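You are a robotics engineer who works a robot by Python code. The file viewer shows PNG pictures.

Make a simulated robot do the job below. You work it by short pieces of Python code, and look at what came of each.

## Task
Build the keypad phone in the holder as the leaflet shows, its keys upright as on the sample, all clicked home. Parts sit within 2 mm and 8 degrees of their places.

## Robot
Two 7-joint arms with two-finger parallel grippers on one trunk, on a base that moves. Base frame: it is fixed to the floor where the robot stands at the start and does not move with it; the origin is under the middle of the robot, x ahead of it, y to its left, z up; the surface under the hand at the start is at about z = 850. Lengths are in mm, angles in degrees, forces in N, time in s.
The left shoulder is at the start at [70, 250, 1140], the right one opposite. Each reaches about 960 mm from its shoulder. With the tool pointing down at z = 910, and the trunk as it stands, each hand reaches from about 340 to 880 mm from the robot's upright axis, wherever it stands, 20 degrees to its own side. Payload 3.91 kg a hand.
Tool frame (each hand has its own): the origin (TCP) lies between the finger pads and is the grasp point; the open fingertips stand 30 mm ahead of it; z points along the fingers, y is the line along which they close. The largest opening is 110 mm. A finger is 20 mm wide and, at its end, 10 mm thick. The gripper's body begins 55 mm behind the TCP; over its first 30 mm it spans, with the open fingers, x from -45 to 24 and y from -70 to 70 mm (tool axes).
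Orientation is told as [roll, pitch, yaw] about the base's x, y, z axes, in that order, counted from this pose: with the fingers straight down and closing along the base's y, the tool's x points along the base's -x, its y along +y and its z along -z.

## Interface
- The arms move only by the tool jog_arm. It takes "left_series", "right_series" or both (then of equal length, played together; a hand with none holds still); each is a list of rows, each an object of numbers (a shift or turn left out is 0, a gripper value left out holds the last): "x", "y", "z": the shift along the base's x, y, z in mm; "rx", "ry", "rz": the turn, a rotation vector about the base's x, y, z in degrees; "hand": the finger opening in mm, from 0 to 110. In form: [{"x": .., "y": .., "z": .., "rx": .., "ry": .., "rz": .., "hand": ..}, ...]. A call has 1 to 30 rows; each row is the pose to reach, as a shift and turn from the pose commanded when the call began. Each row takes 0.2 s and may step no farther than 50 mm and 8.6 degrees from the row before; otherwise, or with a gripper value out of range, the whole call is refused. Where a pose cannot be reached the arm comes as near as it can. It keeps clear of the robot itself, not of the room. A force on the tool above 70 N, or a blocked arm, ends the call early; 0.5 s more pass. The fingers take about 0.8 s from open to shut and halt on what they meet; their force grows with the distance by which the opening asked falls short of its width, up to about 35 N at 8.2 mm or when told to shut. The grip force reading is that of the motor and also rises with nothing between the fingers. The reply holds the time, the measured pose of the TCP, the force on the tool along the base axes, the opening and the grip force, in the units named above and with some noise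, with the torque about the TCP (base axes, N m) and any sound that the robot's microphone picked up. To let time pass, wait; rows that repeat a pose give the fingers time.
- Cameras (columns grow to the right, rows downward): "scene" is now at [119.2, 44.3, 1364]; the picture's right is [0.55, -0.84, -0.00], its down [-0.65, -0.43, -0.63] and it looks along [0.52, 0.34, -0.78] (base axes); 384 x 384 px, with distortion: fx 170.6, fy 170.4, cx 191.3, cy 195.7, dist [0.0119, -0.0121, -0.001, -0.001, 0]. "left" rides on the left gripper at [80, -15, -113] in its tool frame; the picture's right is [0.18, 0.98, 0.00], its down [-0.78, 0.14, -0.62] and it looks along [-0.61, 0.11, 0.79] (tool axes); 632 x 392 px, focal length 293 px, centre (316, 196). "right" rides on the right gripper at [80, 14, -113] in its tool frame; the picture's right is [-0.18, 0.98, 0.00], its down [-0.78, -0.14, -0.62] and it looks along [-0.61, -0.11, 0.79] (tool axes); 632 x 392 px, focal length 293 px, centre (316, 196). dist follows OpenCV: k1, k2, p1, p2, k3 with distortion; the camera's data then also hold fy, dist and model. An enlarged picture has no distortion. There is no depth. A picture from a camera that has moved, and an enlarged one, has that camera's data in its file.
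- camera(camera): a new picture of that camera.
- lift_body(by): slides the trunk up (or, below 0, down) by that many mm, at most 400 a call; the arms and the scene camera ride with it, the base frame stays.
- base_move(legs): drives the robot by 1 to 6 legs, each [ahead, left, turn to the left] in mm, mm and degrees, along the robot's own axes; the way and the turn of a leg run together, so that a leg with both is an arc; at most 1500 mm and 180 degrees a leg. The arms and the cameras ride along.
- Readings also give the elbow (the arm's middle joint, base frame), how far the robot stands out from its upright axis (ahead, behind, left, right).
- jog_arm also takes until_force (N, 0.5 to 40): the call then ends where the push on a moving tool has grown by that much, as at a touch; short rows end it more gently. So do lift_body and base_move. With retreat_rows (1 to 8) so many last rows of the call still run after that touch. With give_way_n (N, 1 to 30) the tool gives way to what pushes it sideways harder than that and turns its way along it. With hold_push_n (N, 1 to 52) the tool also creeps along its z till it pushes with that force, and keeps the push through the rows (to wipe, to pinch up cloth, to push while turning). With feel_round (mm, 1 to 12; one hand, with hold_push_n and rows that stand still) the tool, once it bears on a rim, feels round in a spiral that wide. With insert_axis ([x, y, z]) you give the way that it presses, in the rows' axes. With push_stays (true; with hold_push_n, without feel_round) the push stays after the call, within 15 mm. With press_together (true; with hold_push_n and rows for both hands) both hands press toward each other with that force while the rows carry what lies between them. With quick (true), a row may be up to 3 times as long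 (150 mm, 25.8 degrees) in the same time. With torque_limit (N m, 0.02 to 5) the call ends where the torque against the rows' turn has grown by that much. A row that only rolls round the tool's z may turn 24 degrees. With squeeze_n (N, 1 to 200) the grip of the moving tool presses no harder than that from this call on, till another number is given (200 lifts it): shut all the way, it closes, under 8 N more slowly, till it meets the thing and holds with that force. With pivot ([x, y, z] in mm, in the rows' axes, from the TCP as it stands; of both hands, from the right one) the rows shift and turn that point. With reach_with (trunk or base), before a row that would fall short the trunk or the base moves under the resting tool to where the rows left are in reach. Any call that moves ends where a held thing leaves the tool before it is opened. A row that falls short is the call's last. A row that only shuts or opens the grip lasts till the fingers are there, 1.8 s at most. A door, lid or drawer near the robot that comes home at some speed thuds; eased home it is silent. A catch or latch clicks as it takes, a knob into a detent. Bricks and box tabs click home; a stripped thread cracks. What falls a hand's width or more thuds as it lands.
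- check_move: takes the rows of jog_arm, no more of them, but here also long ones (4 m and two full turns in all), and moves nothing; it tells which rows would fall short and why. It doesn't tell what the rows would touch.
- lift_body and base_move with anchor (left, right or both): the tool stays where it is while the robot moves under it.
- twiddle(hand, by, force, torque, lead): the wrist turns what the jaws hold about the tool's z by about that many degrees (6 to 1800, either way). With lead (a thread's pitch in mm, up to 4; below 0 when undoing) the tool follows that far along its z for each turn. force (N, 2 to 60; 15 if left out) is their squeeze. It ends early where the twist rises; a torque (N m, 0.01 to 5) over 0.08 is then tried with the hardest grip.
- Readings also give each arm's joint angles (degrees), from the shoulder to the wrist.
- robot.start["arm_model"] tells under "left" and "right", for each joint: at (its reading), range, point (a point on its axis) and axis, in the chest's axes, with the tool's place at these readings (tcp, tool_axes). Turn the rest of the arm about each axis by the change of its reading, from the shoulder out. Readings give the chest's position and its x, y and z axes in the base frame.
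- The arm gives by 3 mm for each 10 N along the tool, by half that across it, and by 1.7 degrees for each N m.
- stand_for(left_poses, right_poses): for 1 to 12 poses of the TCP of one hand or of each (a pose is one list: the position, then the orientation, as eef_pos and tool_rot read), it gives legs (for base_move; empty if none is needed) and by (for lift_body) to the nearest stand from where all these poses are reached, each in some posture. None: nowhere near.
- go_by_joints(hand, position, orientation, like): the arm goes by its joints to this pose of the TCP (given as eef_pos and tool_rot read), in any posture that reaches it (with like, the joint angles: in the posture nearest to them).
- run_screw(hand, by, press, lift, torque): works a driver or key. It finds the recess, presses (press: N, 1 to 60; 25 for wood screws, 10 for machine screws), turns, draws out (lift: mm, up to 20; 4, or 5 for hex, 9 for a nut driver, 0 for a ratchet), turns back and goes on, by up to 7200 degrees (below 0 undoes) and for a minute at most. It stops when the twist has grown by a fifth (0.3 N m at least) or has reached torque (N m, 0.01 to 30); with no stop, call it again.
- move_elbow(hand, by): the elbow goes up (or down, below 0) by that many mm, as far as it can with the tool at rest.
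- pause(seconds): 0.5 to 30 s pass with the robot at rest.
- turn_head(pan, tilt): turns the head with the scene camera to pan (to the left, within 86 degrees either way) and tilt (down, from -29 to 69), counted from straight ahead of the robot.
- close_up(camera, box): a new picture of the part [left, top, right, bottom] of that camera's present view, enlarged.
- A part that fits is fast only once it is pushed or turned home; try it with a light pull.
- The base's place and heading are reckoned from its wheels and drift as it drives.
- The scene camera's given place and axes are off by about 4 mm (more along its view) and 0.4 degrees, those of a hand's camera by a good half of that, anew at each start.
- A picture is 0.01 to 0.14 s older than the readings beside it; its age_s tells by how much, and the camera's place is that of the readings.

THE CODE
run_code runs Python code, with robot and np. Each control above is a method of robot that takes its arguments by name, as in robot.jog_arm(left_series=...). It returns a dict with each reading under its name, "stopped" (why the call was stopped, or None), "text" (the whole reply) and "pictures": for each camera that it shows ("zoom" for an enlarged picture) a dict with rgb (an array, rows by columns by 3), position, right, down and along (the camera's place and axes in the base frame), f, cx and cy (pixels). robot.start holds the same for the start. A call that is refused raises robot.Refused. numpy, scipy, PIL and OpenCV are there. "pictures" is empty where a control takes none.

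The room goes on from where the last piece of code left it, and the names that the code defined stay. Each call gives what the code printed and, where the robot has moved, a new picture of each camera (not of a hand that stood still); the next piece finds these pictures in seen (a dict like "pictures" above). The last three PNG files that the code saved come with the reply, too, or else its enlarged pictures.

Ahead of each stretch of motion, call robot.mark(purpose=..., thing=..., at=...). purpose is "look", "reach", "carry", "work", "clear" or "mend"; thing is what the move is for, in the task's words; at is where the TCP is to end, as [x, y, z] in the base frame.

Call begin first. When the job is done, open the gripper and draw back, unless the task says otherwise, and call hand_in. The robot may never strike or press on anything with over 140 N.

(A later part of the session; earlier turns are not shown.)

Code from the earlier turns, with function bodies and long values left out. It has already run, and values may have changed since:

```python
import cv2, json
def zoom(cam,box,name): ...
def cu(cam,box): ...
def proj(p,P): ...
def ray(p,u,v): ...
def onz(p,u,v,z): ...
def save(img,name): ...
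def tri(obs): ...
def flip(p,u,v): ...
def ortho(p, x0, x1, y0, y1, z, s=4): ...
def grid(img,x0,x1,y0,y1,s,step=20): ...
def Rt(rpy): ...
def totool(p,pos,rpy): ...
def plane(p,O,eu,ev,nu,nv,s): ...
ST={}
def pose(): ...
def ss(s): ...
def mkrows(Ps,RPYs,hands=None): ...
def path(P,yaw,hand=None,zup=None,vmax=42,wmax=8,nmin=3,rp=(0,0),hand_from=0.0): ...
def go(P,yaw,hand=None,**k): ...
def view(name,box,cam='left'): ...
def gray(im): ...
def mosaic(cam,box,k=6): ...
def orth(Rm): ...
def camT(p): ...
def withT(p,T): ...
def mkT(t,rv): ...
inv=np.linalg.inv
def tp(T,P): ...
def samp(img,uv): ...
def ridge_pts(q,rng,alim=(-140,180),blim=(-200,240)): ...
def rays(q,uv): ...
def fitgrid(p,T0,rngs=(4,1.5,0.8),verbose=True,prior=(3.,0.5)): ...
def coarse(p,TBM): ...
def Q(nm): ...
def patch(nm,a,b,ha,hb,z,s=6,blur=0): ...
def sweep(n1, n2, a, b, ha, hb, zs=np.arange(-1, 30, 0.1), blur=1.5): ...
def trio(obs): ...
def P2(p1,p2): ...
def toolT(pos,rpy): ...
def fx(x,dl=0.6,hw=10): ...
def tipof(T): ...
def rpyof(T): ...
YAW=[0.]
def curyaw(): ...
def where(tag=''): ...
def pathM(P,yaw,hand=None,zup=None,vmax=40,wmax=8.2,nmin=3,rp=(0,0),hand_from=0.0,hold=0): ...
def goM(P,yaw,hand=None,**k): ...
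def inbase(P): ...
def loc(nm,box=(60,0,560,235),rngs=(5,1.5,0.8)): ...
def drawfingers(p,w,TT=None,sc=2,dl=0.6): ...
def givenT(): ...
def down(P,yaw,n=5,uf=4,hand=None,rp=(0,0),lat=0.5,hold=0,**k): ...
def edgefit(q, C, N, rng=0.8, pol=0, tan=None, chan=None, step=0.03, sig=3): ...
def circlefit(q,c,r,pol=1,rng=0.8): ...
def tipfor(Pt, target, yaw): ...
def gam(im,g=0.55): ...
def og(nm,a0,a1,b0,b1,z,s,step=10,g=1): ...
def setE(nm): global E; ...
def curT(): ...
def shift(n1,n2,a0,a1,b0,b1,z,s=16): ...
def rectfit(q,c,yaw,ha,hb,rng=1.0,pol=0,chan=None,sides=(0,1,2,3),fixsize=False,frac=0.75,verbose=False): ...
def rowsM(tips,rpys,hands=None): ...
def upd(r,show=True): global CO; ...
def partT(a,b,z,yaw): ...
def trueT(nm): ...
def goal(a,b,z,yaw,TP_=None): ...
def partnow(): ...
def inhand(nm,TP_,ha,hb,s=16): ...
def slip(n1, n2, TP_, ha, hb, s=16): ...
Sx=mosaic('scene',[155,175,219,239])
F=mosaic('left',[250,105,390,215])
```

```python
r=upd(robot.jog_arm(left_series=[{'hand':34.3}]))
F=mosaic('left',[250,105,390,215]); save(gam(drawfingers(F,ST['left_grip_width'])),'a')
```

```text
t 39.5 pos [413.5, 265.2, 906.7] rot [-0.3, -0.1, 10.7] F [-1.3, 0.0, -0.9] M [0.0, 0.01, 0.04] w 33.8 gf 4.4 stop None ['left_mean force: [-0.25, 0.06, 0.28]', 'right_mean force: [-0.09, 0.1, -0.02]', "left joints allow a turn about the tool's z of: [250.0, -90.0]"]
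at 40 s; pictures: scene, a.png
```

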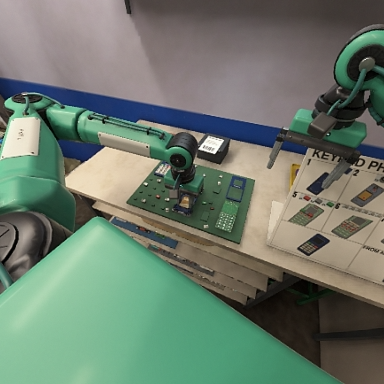

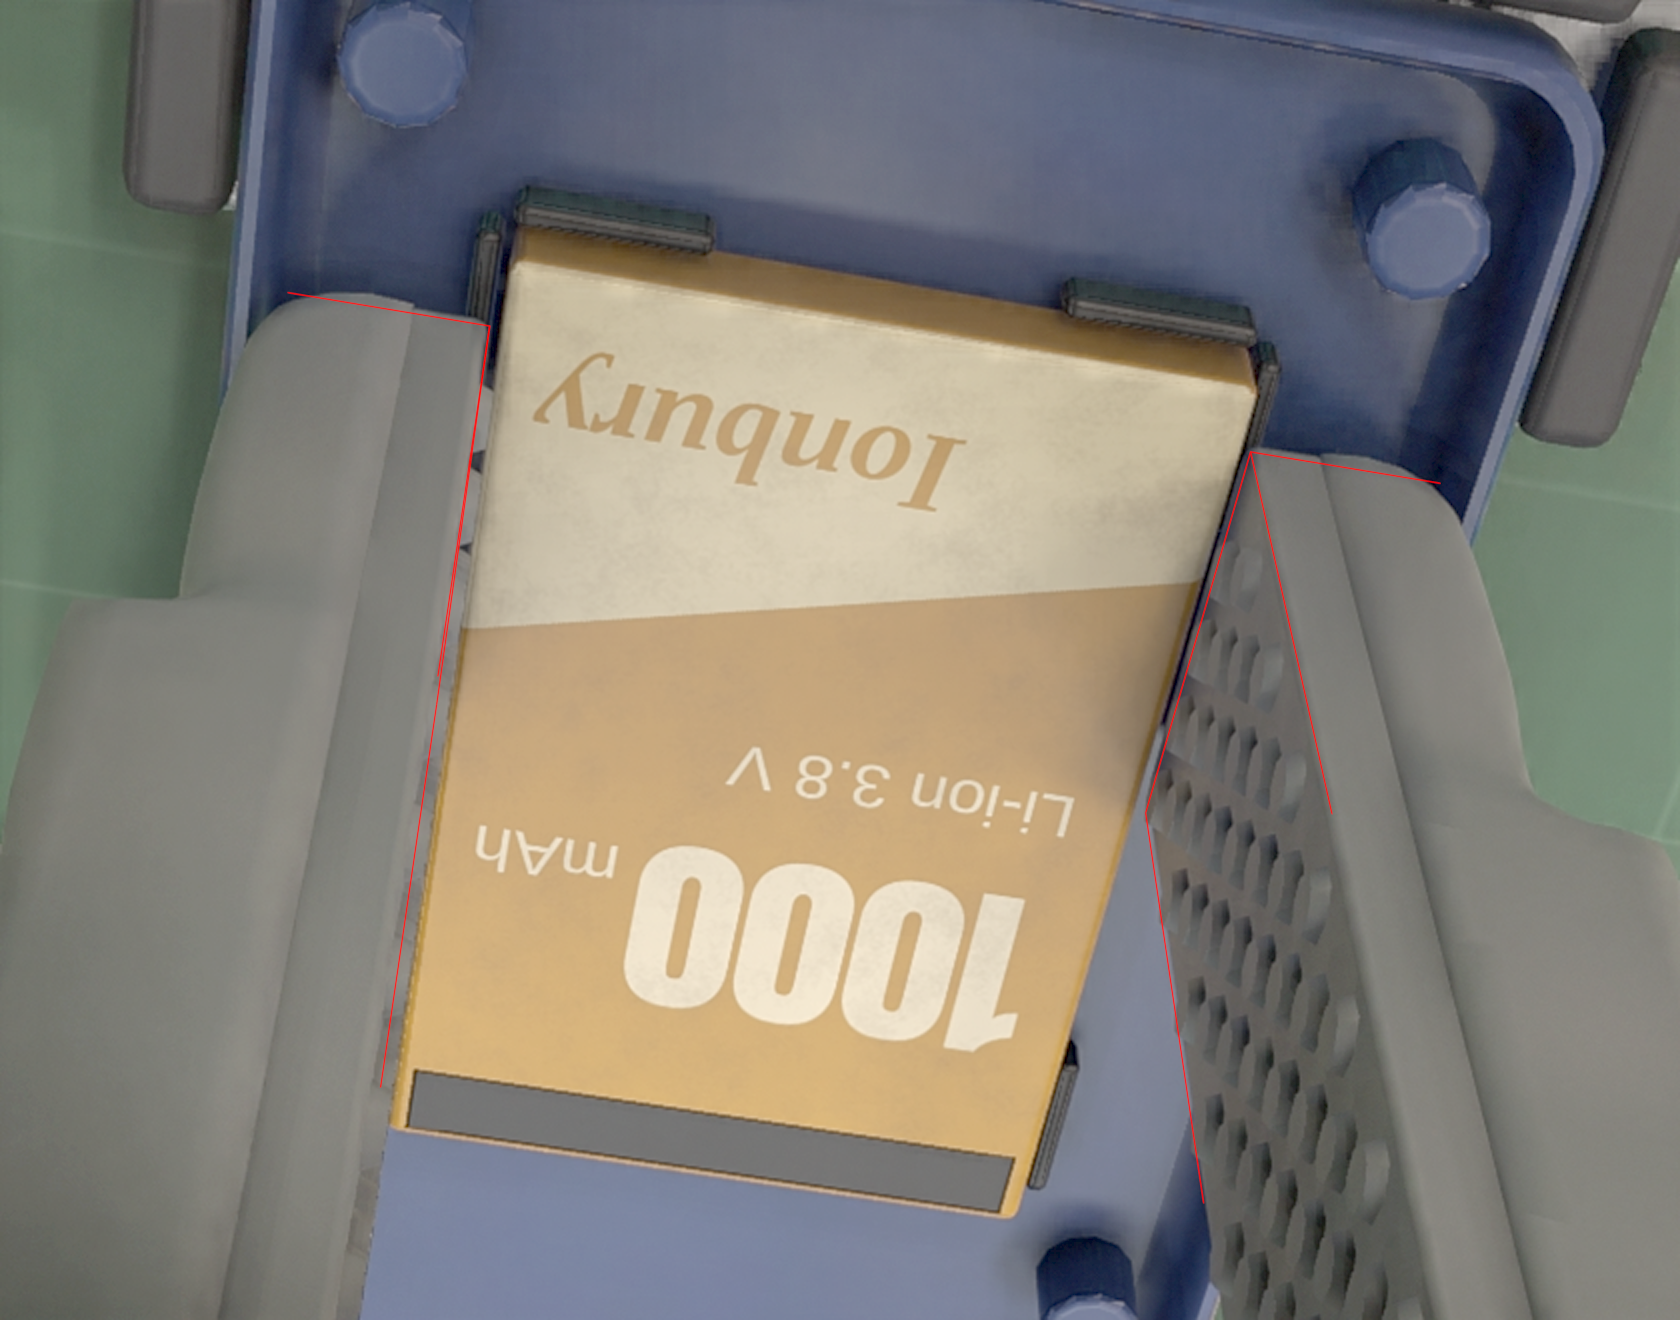

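```python
r=upd(robot.pause(seconds=0.8))
```

```text
t 40.3 pos [413.2, 265.1, 906.8] rot [-0.3, 0.0, 10.7] F [0.2, 0.8, 0.2] M [0.03, -0.01, -0.01] w 33.8 gf 4.2 stop None ['left_mean force: [-0.95, 0.19, -0.05]', 'right_mean force: [-0.12, -0.15, -0.04]']
at 40 s; pictures: scene
```

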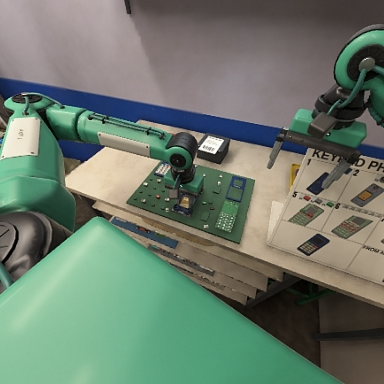

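```python
r=upd(robot.jog_arm(left_series=[{'hand':37.4}]))
if ST['left_finger_force']<1:
    r=upd(robot.jog_arm(left_series=[{'z':1.5},{'z':3},{'z':4}]))
    v=loc('r_bat3',box=(100,0,530,235),rngs=(3,0.8))
    print(shift('h_batseat','r_bat3',-69,-51.5,-40,20,17))
    print(rectfit(Q(v),[-26.5,-10,18.3],0,24.9,16.85,pol=-1,chan=[1,0,0],verbose=True))
    F=mosaic('left',[250,105,390,215]); save(gam(drawfingers(F,ST['left_grip_width'])),'a')
```

```text
t 41.1 pos [413.1, 265.5, 906.7] rot [-0.1, -0.3, 10.8] F [0.3, -1.0, -1.1] M [-0.02, 0.05, -0.01] w 35.4 gf 0.0 stop None ['left_mean force: [0.13, 0.2, 0.01]', 'right_mean force: [-0.1, 0.18, 0.04]', "left joints allow a turn about the tool's z of: [250.0, -90.0]"]
t 42.2 pos [414.7, 265.2, 910.9] rot [-0.1, -0.3, 10.8] F [0.4, 0.0, -0.5] M [0.02, 0.02, -0.03] w 35.4 gf 0.0 stop None ["left joints allow a turn about the tool's z of: [250.0, -90.0]"]
grid n 373 inl 373 sd 0.041 shift [-1.88  0.12  0.13  0.02  0.07 -0.06] sig [0.02  0.018 0.016 0.004 0.007 0.003]
r_bat3 tip(mat) [-38.69  -9.92  22.35] rpy [-0.37 -0.43 -0.16]
   cam-in-read-tool [  82.07  -13.54 -113.41] given-vs-true cam [-1.14 -0.86  0.36]
[0.799 1.576 0.487]
[(0, np.float64(-0.01), np.float32(3.0)), (1, np.float64(0.01), np.float32(229.0)), (2, np.float64(-0.0), np.float32(241.0)), (3, np.float64(0.03), np.float32(243.0))]
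(array([-25.883,  -9.435,  -0.34 ,  24.309,  17.36 ]), 0.032)
at 42 s; pictures: scene, left, a.png
```

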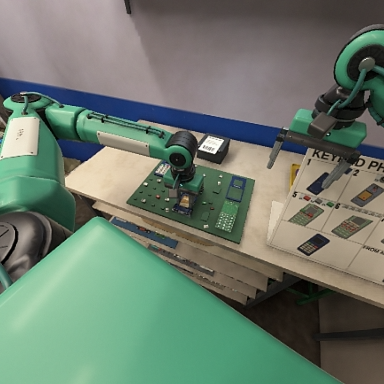

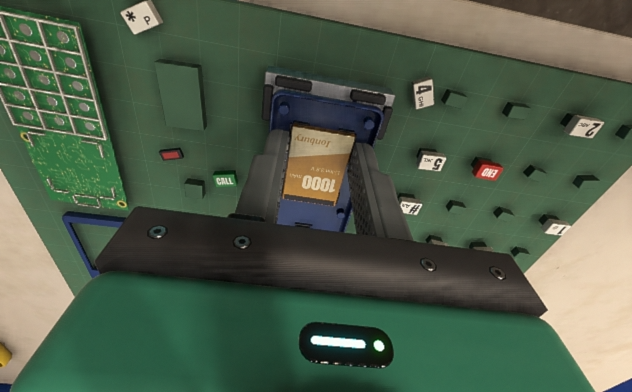

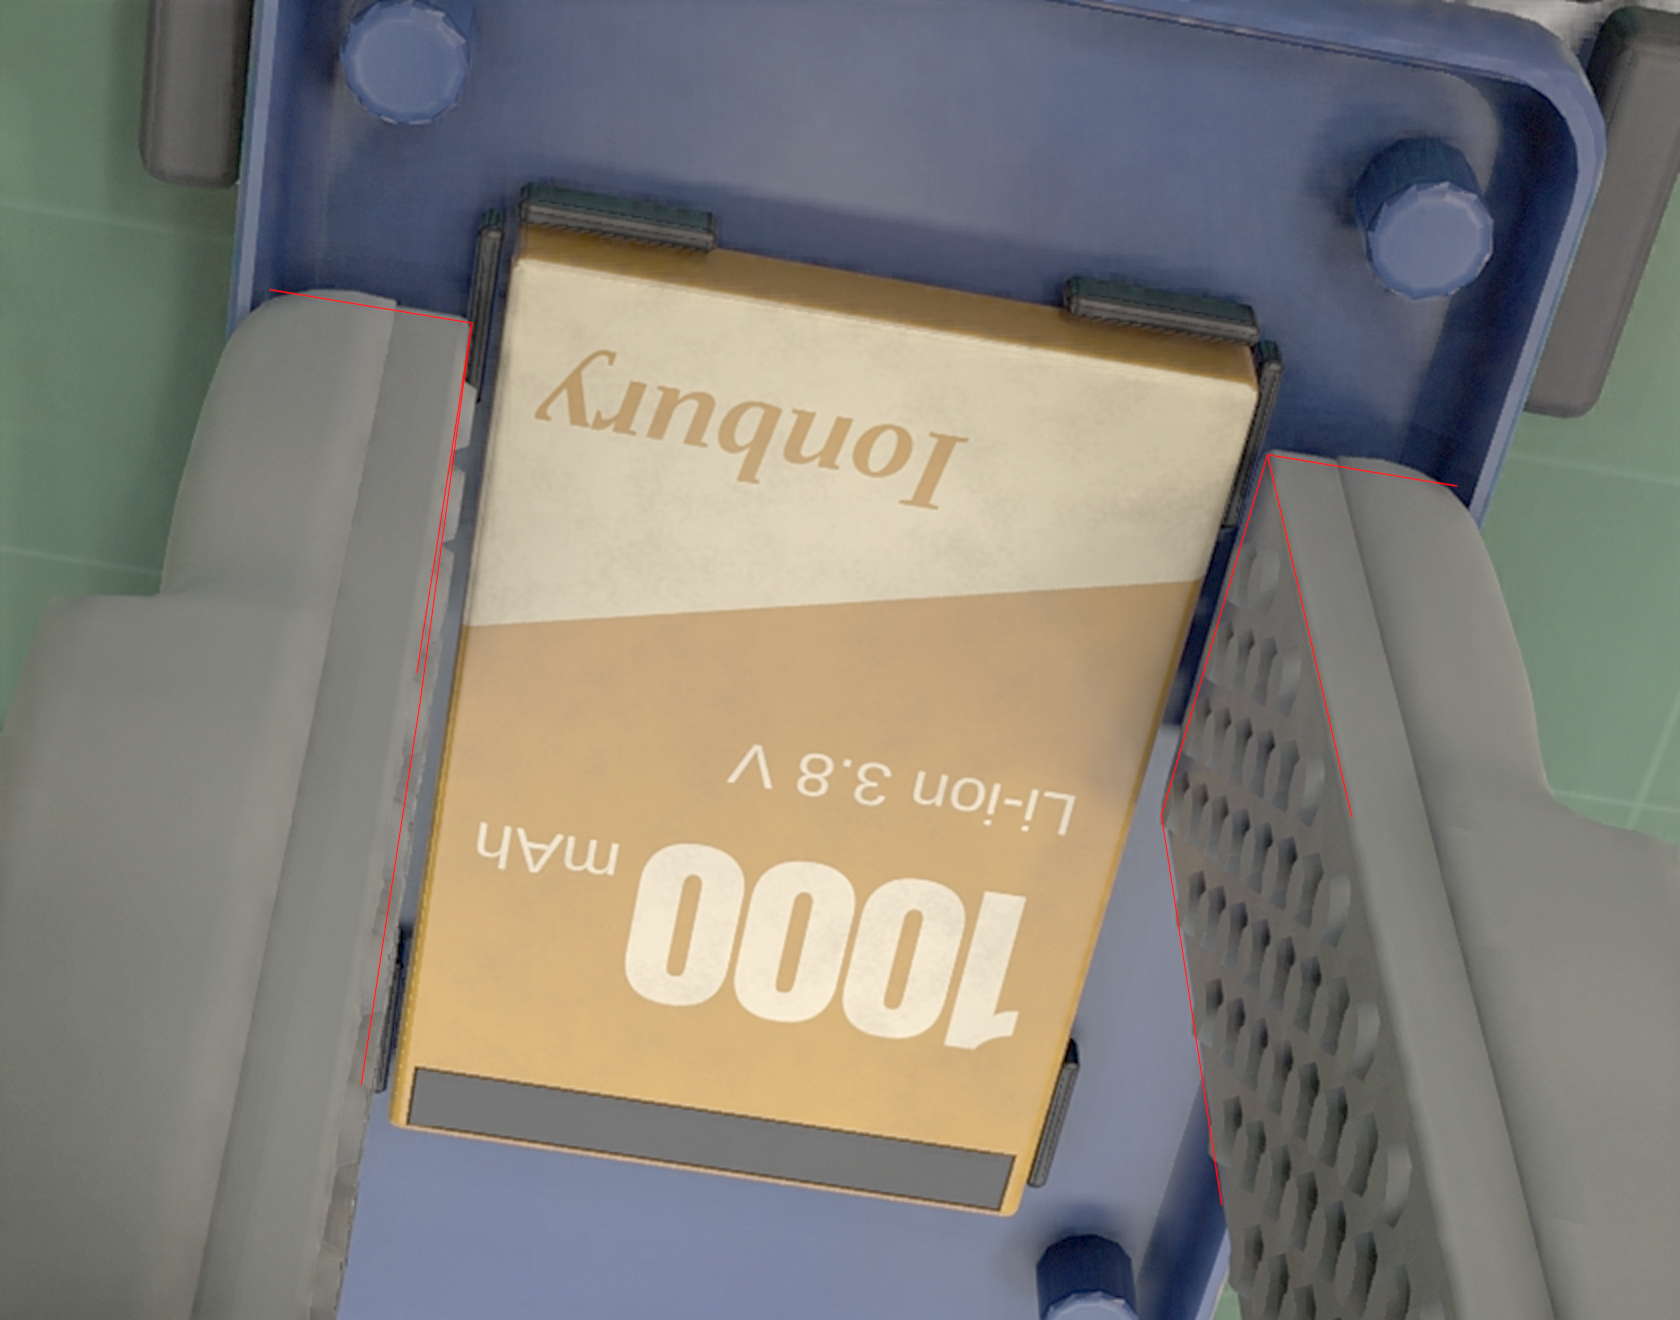

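```python
robot.mark(purpose="mend",thing="back shell",at=inbase([-38.45,-9.85,18]))
down([-38.45,-9.85,16.8],-0.2,rp=(-0.37,-0.3),n=5,uf=4,lat=0.2)
v=loc('r_bat4',box=(100,0,530,235),rngs=(3,0.8))
print(shift('h_batseat','r_bat4',-69,-51.5,-40,20,17))
print(rectfit(Q(v),[-26.5,-10,18.3],0,24.9,16.85,pol=-1,chan=[1,0,0],verbose=True))
if tipof(curT())[2]<18.4:
    r=upd(robot.jog_arm(left_series=[{'hand':33.0}]))
```

```text
t 44.0 pos [413.8, 264.8, 907.2] rot [-0.1, -0.3, 10.8] F [0.7, -0.1, 0.9] M [-0.03, 0.04, 0.01] w 35.4 gf 0.0 stop stopped in row 5 (left hand): the force on the tool changed by as much as was asked; the commanded pose now lies on the row's line, as far along as the tool got ["left joints allow a turn about the tool's z of: [250.0, -90.0]", "stopped in row 5 (left hand): the force on the tool changed by as much as was asked; the commanded pose now lies on the row's line, as far along as the tool got"]
  est tip(mat) [-39.64 -10.16  18.65] rpy [-0.37 -0.43 -0.16]
grid n 341 inl 341 sd 0.043 shift [ 1.13  0.23 -0.56 -0.03  0.02 -0.  ] sig [0.024 0.02  0.018 0.004 0.009 0.003]
r_bat4 tip(mat) [-38.55 -10.    18.06] rpy [-0.4  -0.41 -0.16]
   cam-in-read-tool [  79.53  -13.01 -112.2 ] given-vs-true cam [ 0.27 -0.56 -0.27]
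[-0.639  0.188  0.866]
[(0, np.float64(0.01), np.float32(240.0)), (1, np.float64(-0.01), np.float32(226.0)), (2, np.float64(-0.01), np.float32(228.0)), (3, np.float64(-0.01), np.float32(225.0))]
(array([-27.139, -10.008,  -0.377,  24.933,  16.871]), 0.02)
t 44.6 pos [413.9, 265.2, 907.2] rot [-0.2, -0.2, 10.8] F [0.1, -0.2, 0.0] M [-0.02, -0.01, 0.03] w 33.9 gf 5.0 stop None ['left_mean force: [-0.14, 0.05, 0.14]', 'right_mean force: [-0.08, -0.14, -0.06]', "left joints allow a turn about the tool's z of: [250.0, -90.0]"]
at 45 s; pictures: scene, left, 765_zoom.png, 766_zoom.png, 767_zoom.png
```

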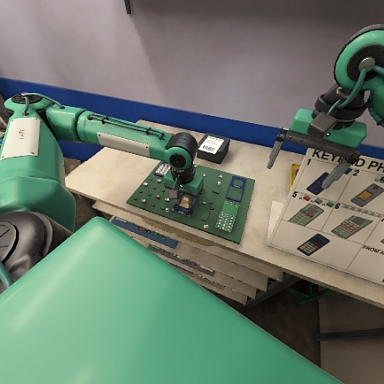

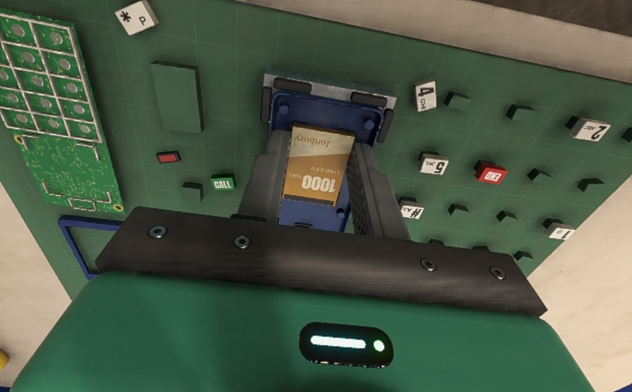

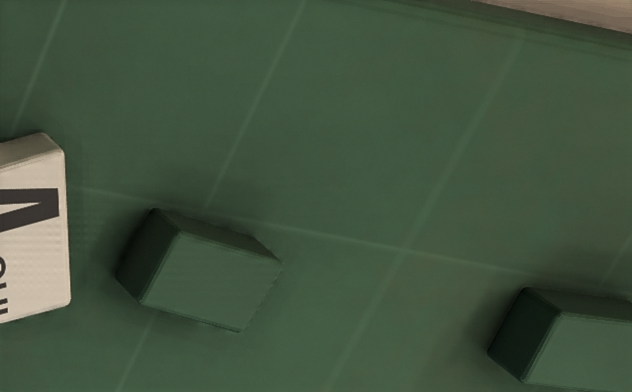

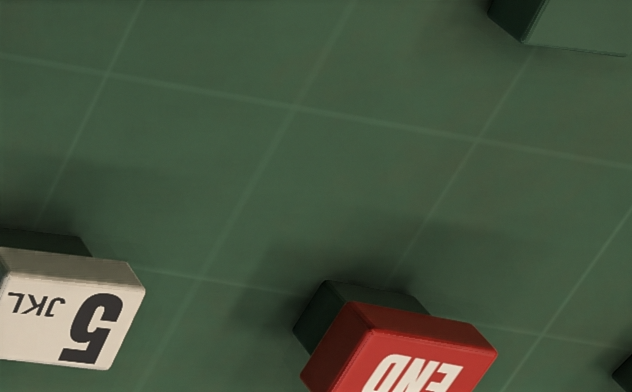

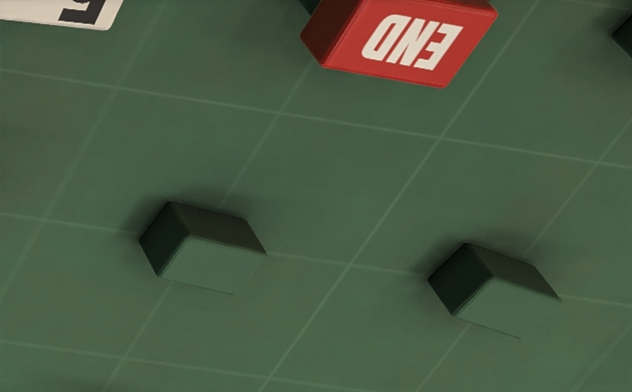

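```python
r=upd(robot.jog_arm(left_series=[{'hand':29.9}]))
r=upd(robot.jog_arm(left_series=[{'hand':34.7}]))
F=mosaic('left',[250,105,390,215]); save(gam(drawfingers(F,ST['left_grip_width'])),'a')
```

```text
t 45.0 pos [413.8, 264.7, 907.2] rot [-0.2, -0.2, 10.8] F [0.5, 1.1, 0.6] M [0.02, 0.0, 0.03] w 33.4 gf 12.7 stop None ['left_mean force: [0.27, 0.35, 0.06]', 'right_mean force: [0.01, -0.17, -0.14]', "left joints allow a turn about the tool's z of: [250.0, -90.0]"]
t 45.8 pos [414.0, 265.0, 907.3] rot [-0.2, -0.2, 10.8] F [-0.4, 0.0, 0.0] M [0.0, -0.01, 0.02] w 33.8 gf 0.7 stop None ['left_mean force: [0.22, 0.24, 0.12]', 'right_mean force: [-0.02, 0.01, -0.03]', "left joints allow a turn about the tool's z of: [250.0, -90.0]"]
at 46 s; pictures: scene, a.png
```

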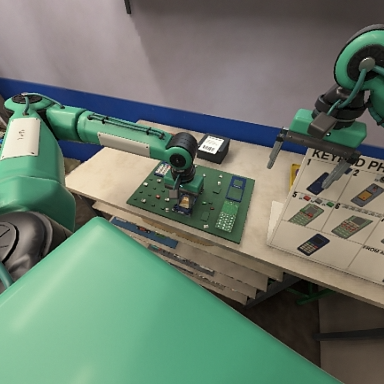

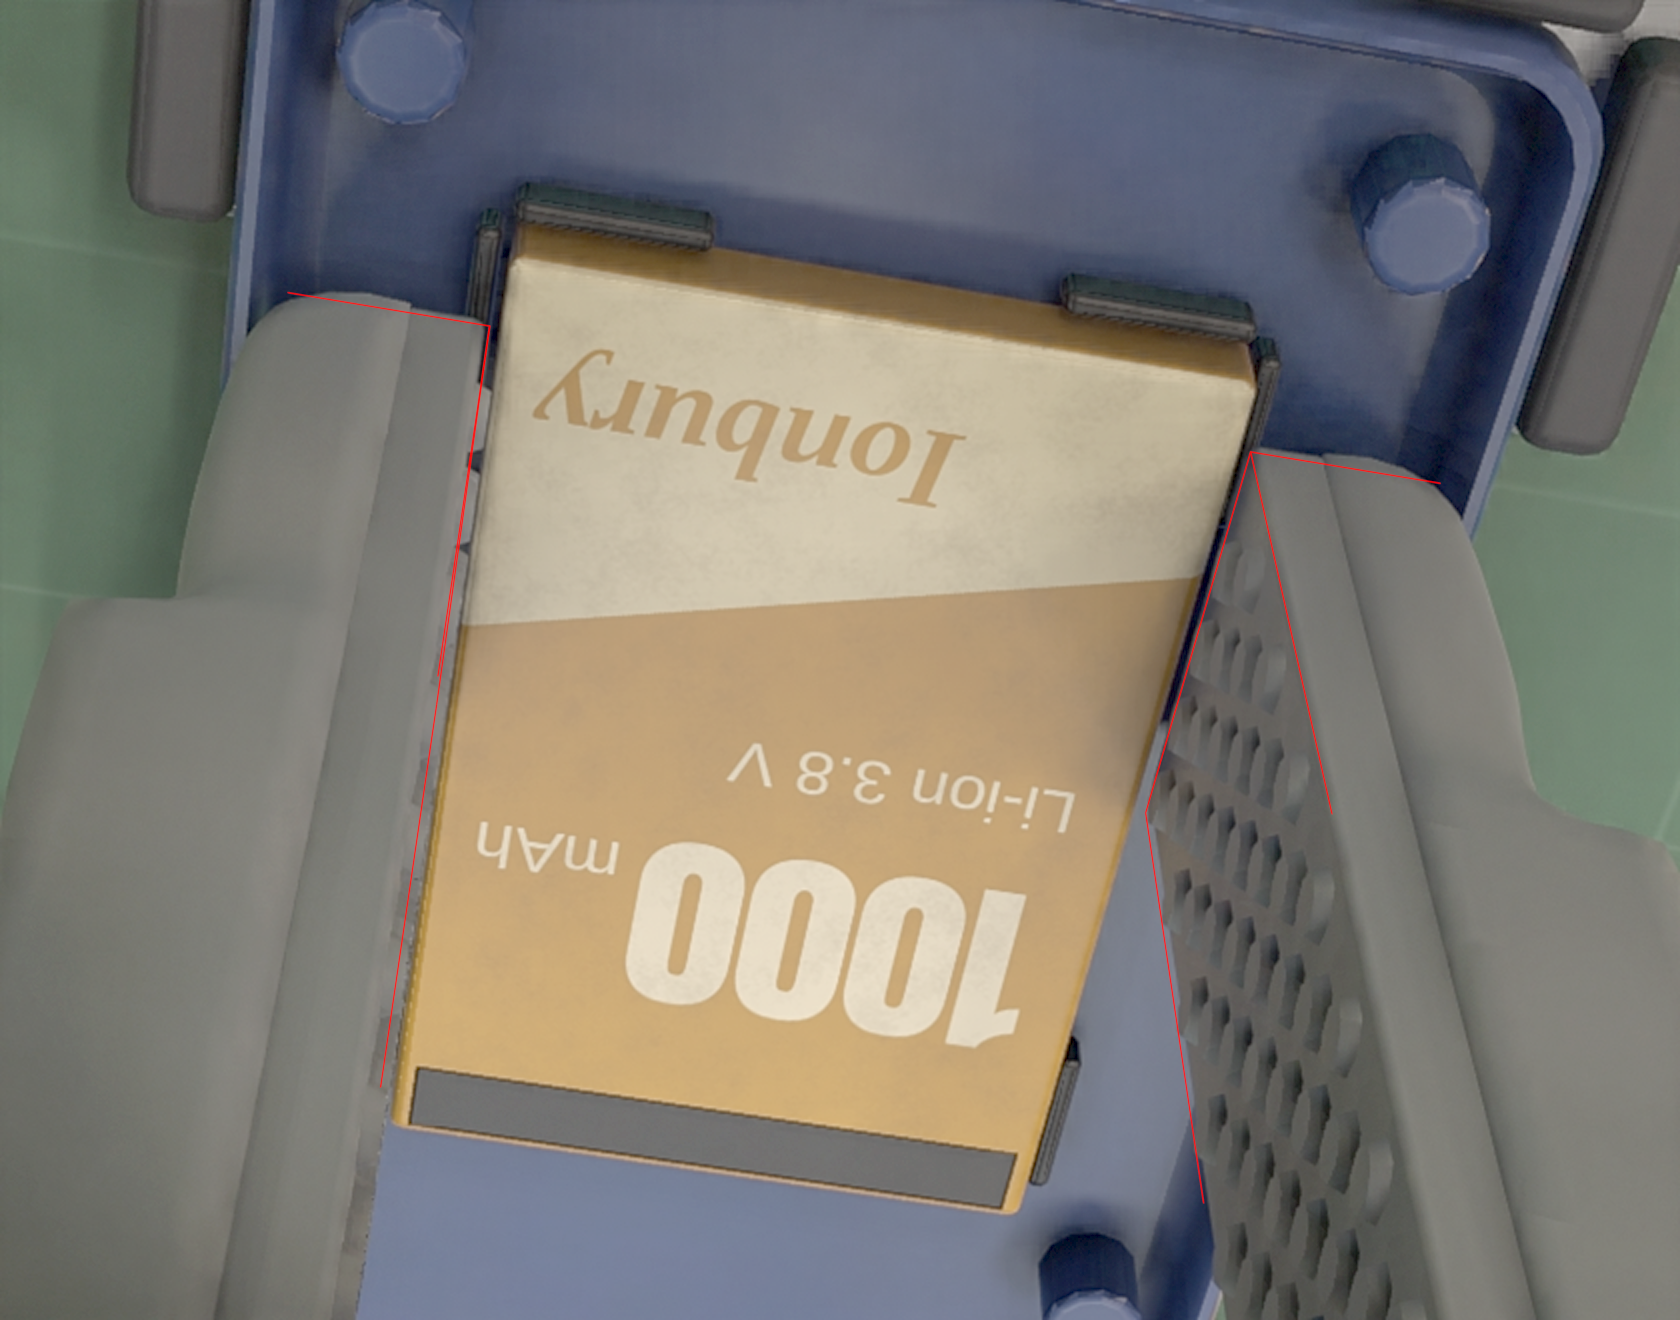

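```python
r=upd(robot.jog_arm(left_series=[{'hand':29.9}]))
r=upd(robot.jog_arm(left_series=[{'hand':35.5}]))
F=mosaic('left',[250,105,390,215]); save(gam(drawfingers(F,ST['left_grip_width'])),'a')
```

```text
t 46.1 pos [413.7, 264.9, 907.3] rot [-0.4, 0.0, 10.7] F [1.0, 0.3, 0.0] M [0.04, -0.07, -0.02] w 33.2 gf 15.0 stop None ['left_mean force: [0.5, 0.05, -0.09]', 'right_mean force: [0.03, 0.02, -0.1]', "left joints allow a turn about the tool's z of: [250.0, -90.0]"]
t 47.0 pos [414.3, 264.9, 907.3] rot [-0.4, 0.0, 10.6] F [-0.8, 0.5, -0.2] M [0.0, 0.0, -0.02] w 34.6 gf 0.0 stop None ['left_mean force: [0.03, 0.35, 0.19]', 'right_mean force: [0.11, 0.0, -0.05]', "left joints allow a turn about the tool's z of: [250.0, -90.0]"]
at 47 s; pictures: scene, a.png
```

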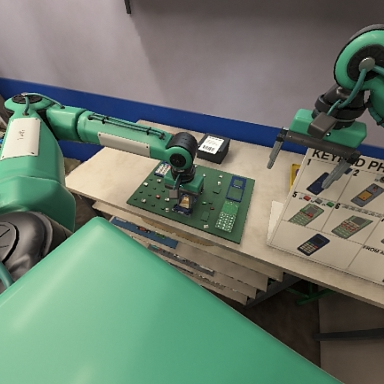

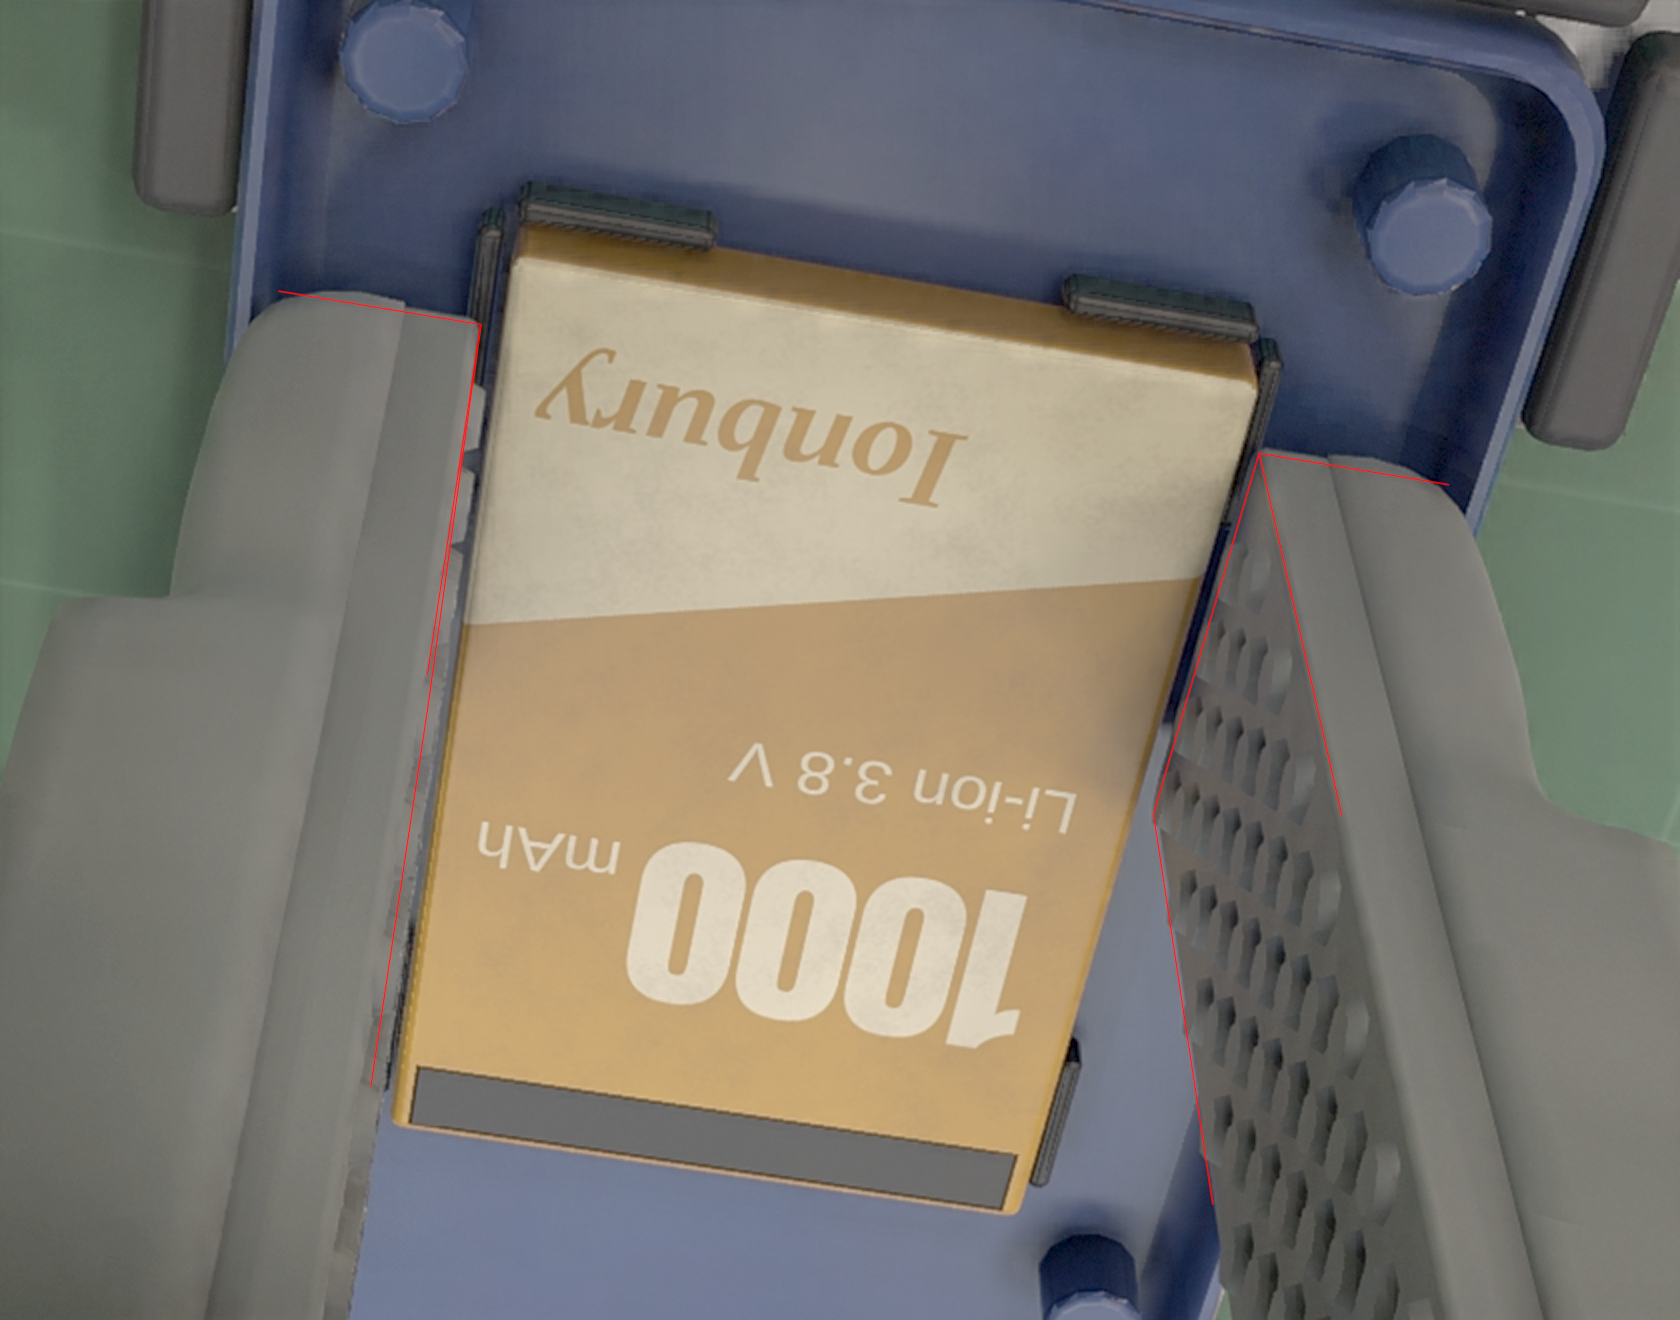

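```python
robot.mark(purpose="clear",thing="battery",at=inbase([-38.5,-10,23]))
r=upd(robot.jog_arm(left_series=[{'z':1.5},{'z':3.5},{'z':5}]))
v=loc('r_bat5',box=(100,0,530,235),rngs=(3,0.8))
print(shift('h_batseat','r_bat5',-69,-51.5,-40,20,17))
print(rectfit(Q(v),[-26.8,-10,18.3],0,24.9,16.85,pol=-1,chan=[1,0,0],verbose=True))
save(og('r_bat5',-75,15,-44,24,18,12,5,0.55),'a')
```

```text
t 47.7 pos [413.2, 263.5, 911.3] rot [-0.4, 0.0, 10.6] F [-0.5, -0.3, -0.1] M [0.0, 0.02, 0.01] w 34.6 gf 0.0 stop None ["left joints allow a turn about the tool's z of: [250.0, -90.0]"]
grid n 376 inl 376 sd 0.041 shift [ 0.77  0.84  0.81  0.11 -0.06  0.16] sig [0.021 0.019 0.017 0.004 0.007 0.003]
r_bat5 tip(mat) [-38.68  -9.95  23.08] rpy [-0.59 -0.17 -0.21]
   cam-in-read-tool [  79.22  -12.01 -113.82] given-vs-true cam [-0.17 -0.42  0.5 ]
[1.012 1.666 0.502]
[(0, np.float64(-0.0), np.float32(429.0)), (1, np.float64(0.01), np.float32(222.0)), (2, np.float64(-0.01), np.float32(125.0)), (3, np.float64(-0.02), np.float32(234.0))]
(array([-27.481,  -9.426,  -0.282,  24.545,  17.437]), 0.018)
at 48 s; pictures: scene, left, a.png
```

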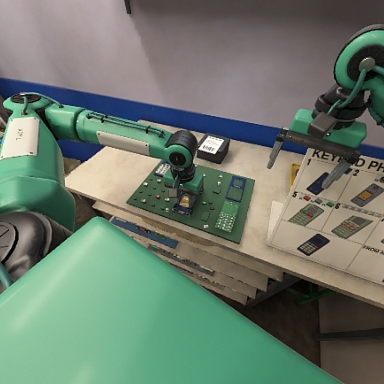

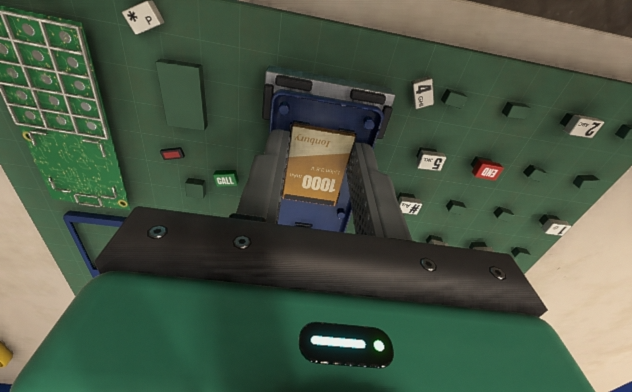

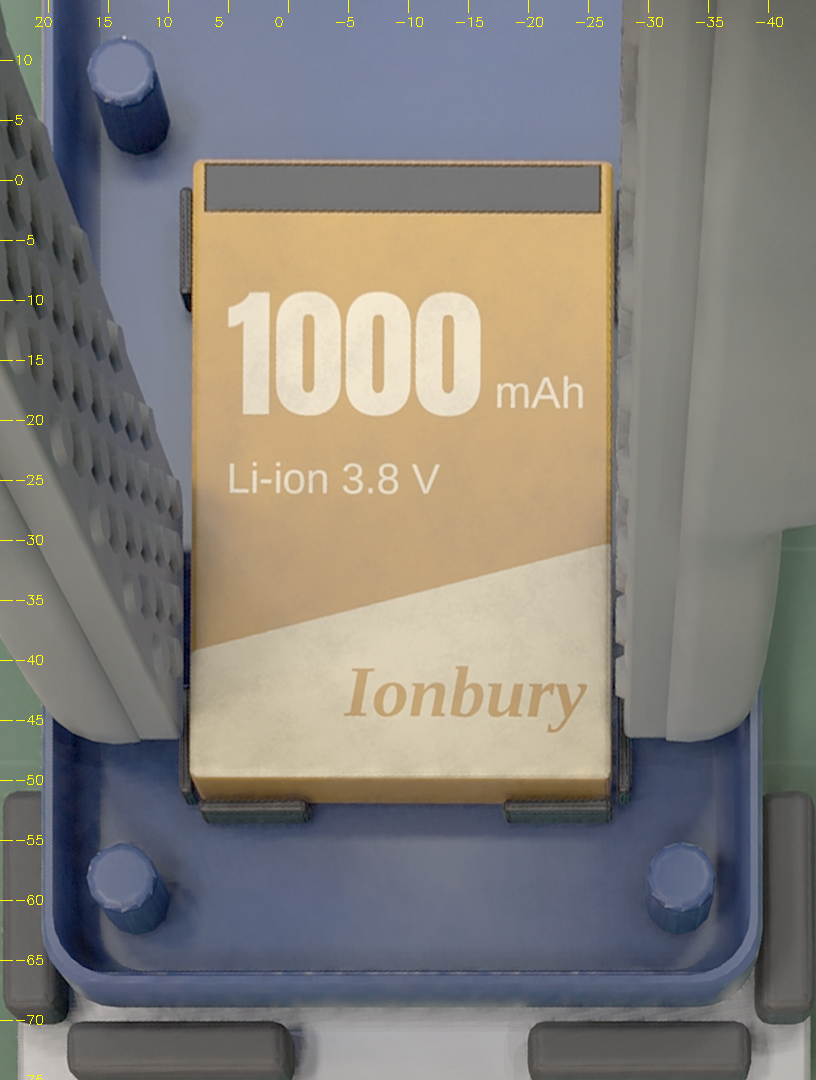

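```python
robot.mark(purpose="mend",thing="back shell",at=inbase([-38.3,-9.9,18]))
down([-38.3,-9.9,16.8],-0.1,rp=(-0.45,-0.3),n=5,uf=3,lat=0.2)
v=loc('r_bat6',box=(100,0,530,235),rngs=(3,0.8))
xb,e=rectfit(Q(v),[-26.8,-10,18.3],0,24.9,16.85,pol=-1,chan=[1,0,0]); print(xb,e)
if xb[4]<16.95:
    p0=tipof(curT()); r0=rpyof(curT())
    s=np.arange(1,13)/12
    tips=[p0+[24*t,-0.1*t,3.0*t] for t in s]
    robot.mark(purpose="clear",thing="battery",at=inbase(tips[-1]))
    r=upd(robot.jog_arm(left_series=rowsM(tips,[r0]*12),until_force=12)); where()
    v=loc('r_bat7',box=(100,0,530,235),rngs=(3,0.8))
    print(rectfit(Q(v),[-26.3,-10,18.3],0,24.9,16.85,pol=-1,chan=[1,0,0],verbose=True))
    save(og('r_bat7',-75,45,-44,24,18,10,5,0.55),'a')
```

```text
t 48.8 pos [413.2, 264.1, 909.8] rot [-0.4, 0.1, 10.7] F [-0.9, -0.6, 0.4] M [-0.02, 0.04, 0.01] w 34.6 gf 0.0 stop stopped in row 3 (left hand): the force on the tool changed by as much as was asked; the commanded pose now lies on the row's line, as far along as the tool got ["left joints allow a turn about the tool's z of: [250.0, -90.0]", "stopped in row 3 (left hand): the force on the tool changed by as much as was asked; the commanded pose now lies on the row's line, as far along as the tool got"]
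  est tip(mat) [-38.62  -9.37  21.58] rpy [-0.59 -0.07 -0.11]
grid n 365 inl 365 sd 0.040 shift [ 0.49 -0.57 -0.13 -0.   -0.09 -0.09] sig [0.021 0.018 0.016 0.004 0.007 0.003]
r_bat6 tip(mat) [-37.88 -10.08  21.57] rpy [-0.6  -0.16 -0.2 ]
   cam-in-read-tool [  78.68  -12.21 -112.48] given-vs-true cam [-0.15 -0.06 -0.71]
[-27.611  -9.695  -0.204  24.285  17.249] 0.021
at 49 s; pictures: scene, 828_zoom.png, 829_zoom.png, 830_zoom.png
```

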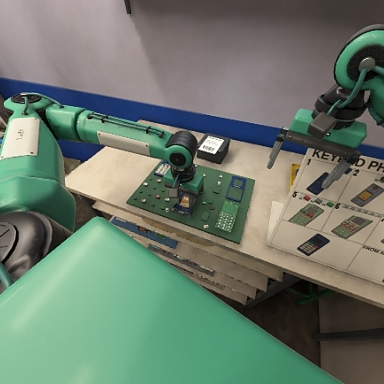

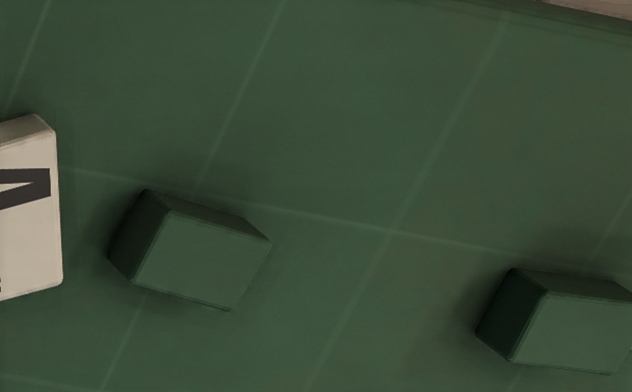

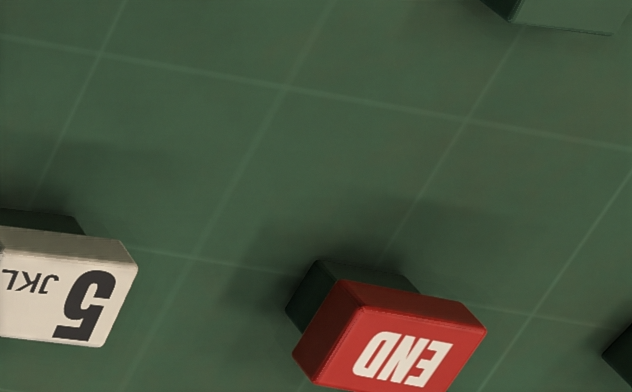

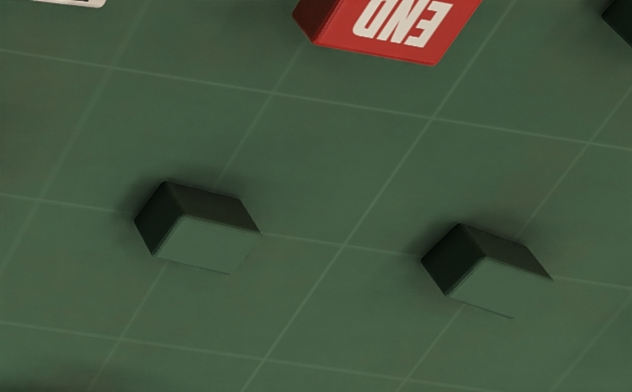

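```python
print(rectfit(Q('r_bat6'),[-26.4,-10.1,21.7],-0.2,24.9,16.85,pol=-1,chan=[1,0,0],verbose=True))
print(slip('r_bat4','r_bat6',inv(trueT('r_bat4'))@partT(-27.14,-10,18.3,-0.38),22,14))
print(sweep('h_batseat','v1',-66,12,3,9,zs=np.arange(8,22,.1)))
Rx=mosaic('right',[520,0,632,70]); save(gam(cv2.resize(Rx['rgb'][::-1,::-1],None,fx=2,fy=2,interpolation=cv2.INTER_CUBIC),.7),'b')
Sx=mosaic('scene',[160,170,224,234]); save(gam(cv2.resize(Sx['rgb'],None,fx=3,fy=3,interpolation=cv2.INTER_CUBIC),.7),'c')
save(np.vstack([og(n,-78,-45,-48,28,15.5,16,5,0.55) for n in('h_batseat','r_bat4','r_bat6')]),'a')
```

```text
[(0, np.float64(0.01), np.float32(245.0)), (1, np.float64(0.02), np.float32(236.0)), (2, np.float64(-0.01), np.float32(235.0)), (3, np.float64(-0.0), np.float32(223.0))]
(array([-26.563, -10.088,  -0.272,  24.847,  16.872]), 0.018)
[-0.124  0.014  0.122  0.999  0.999  0.998]
[-70.54, 8.59, 14.2, 0.4]
at 49 s; pictures: b.png, c.png, a.png
```

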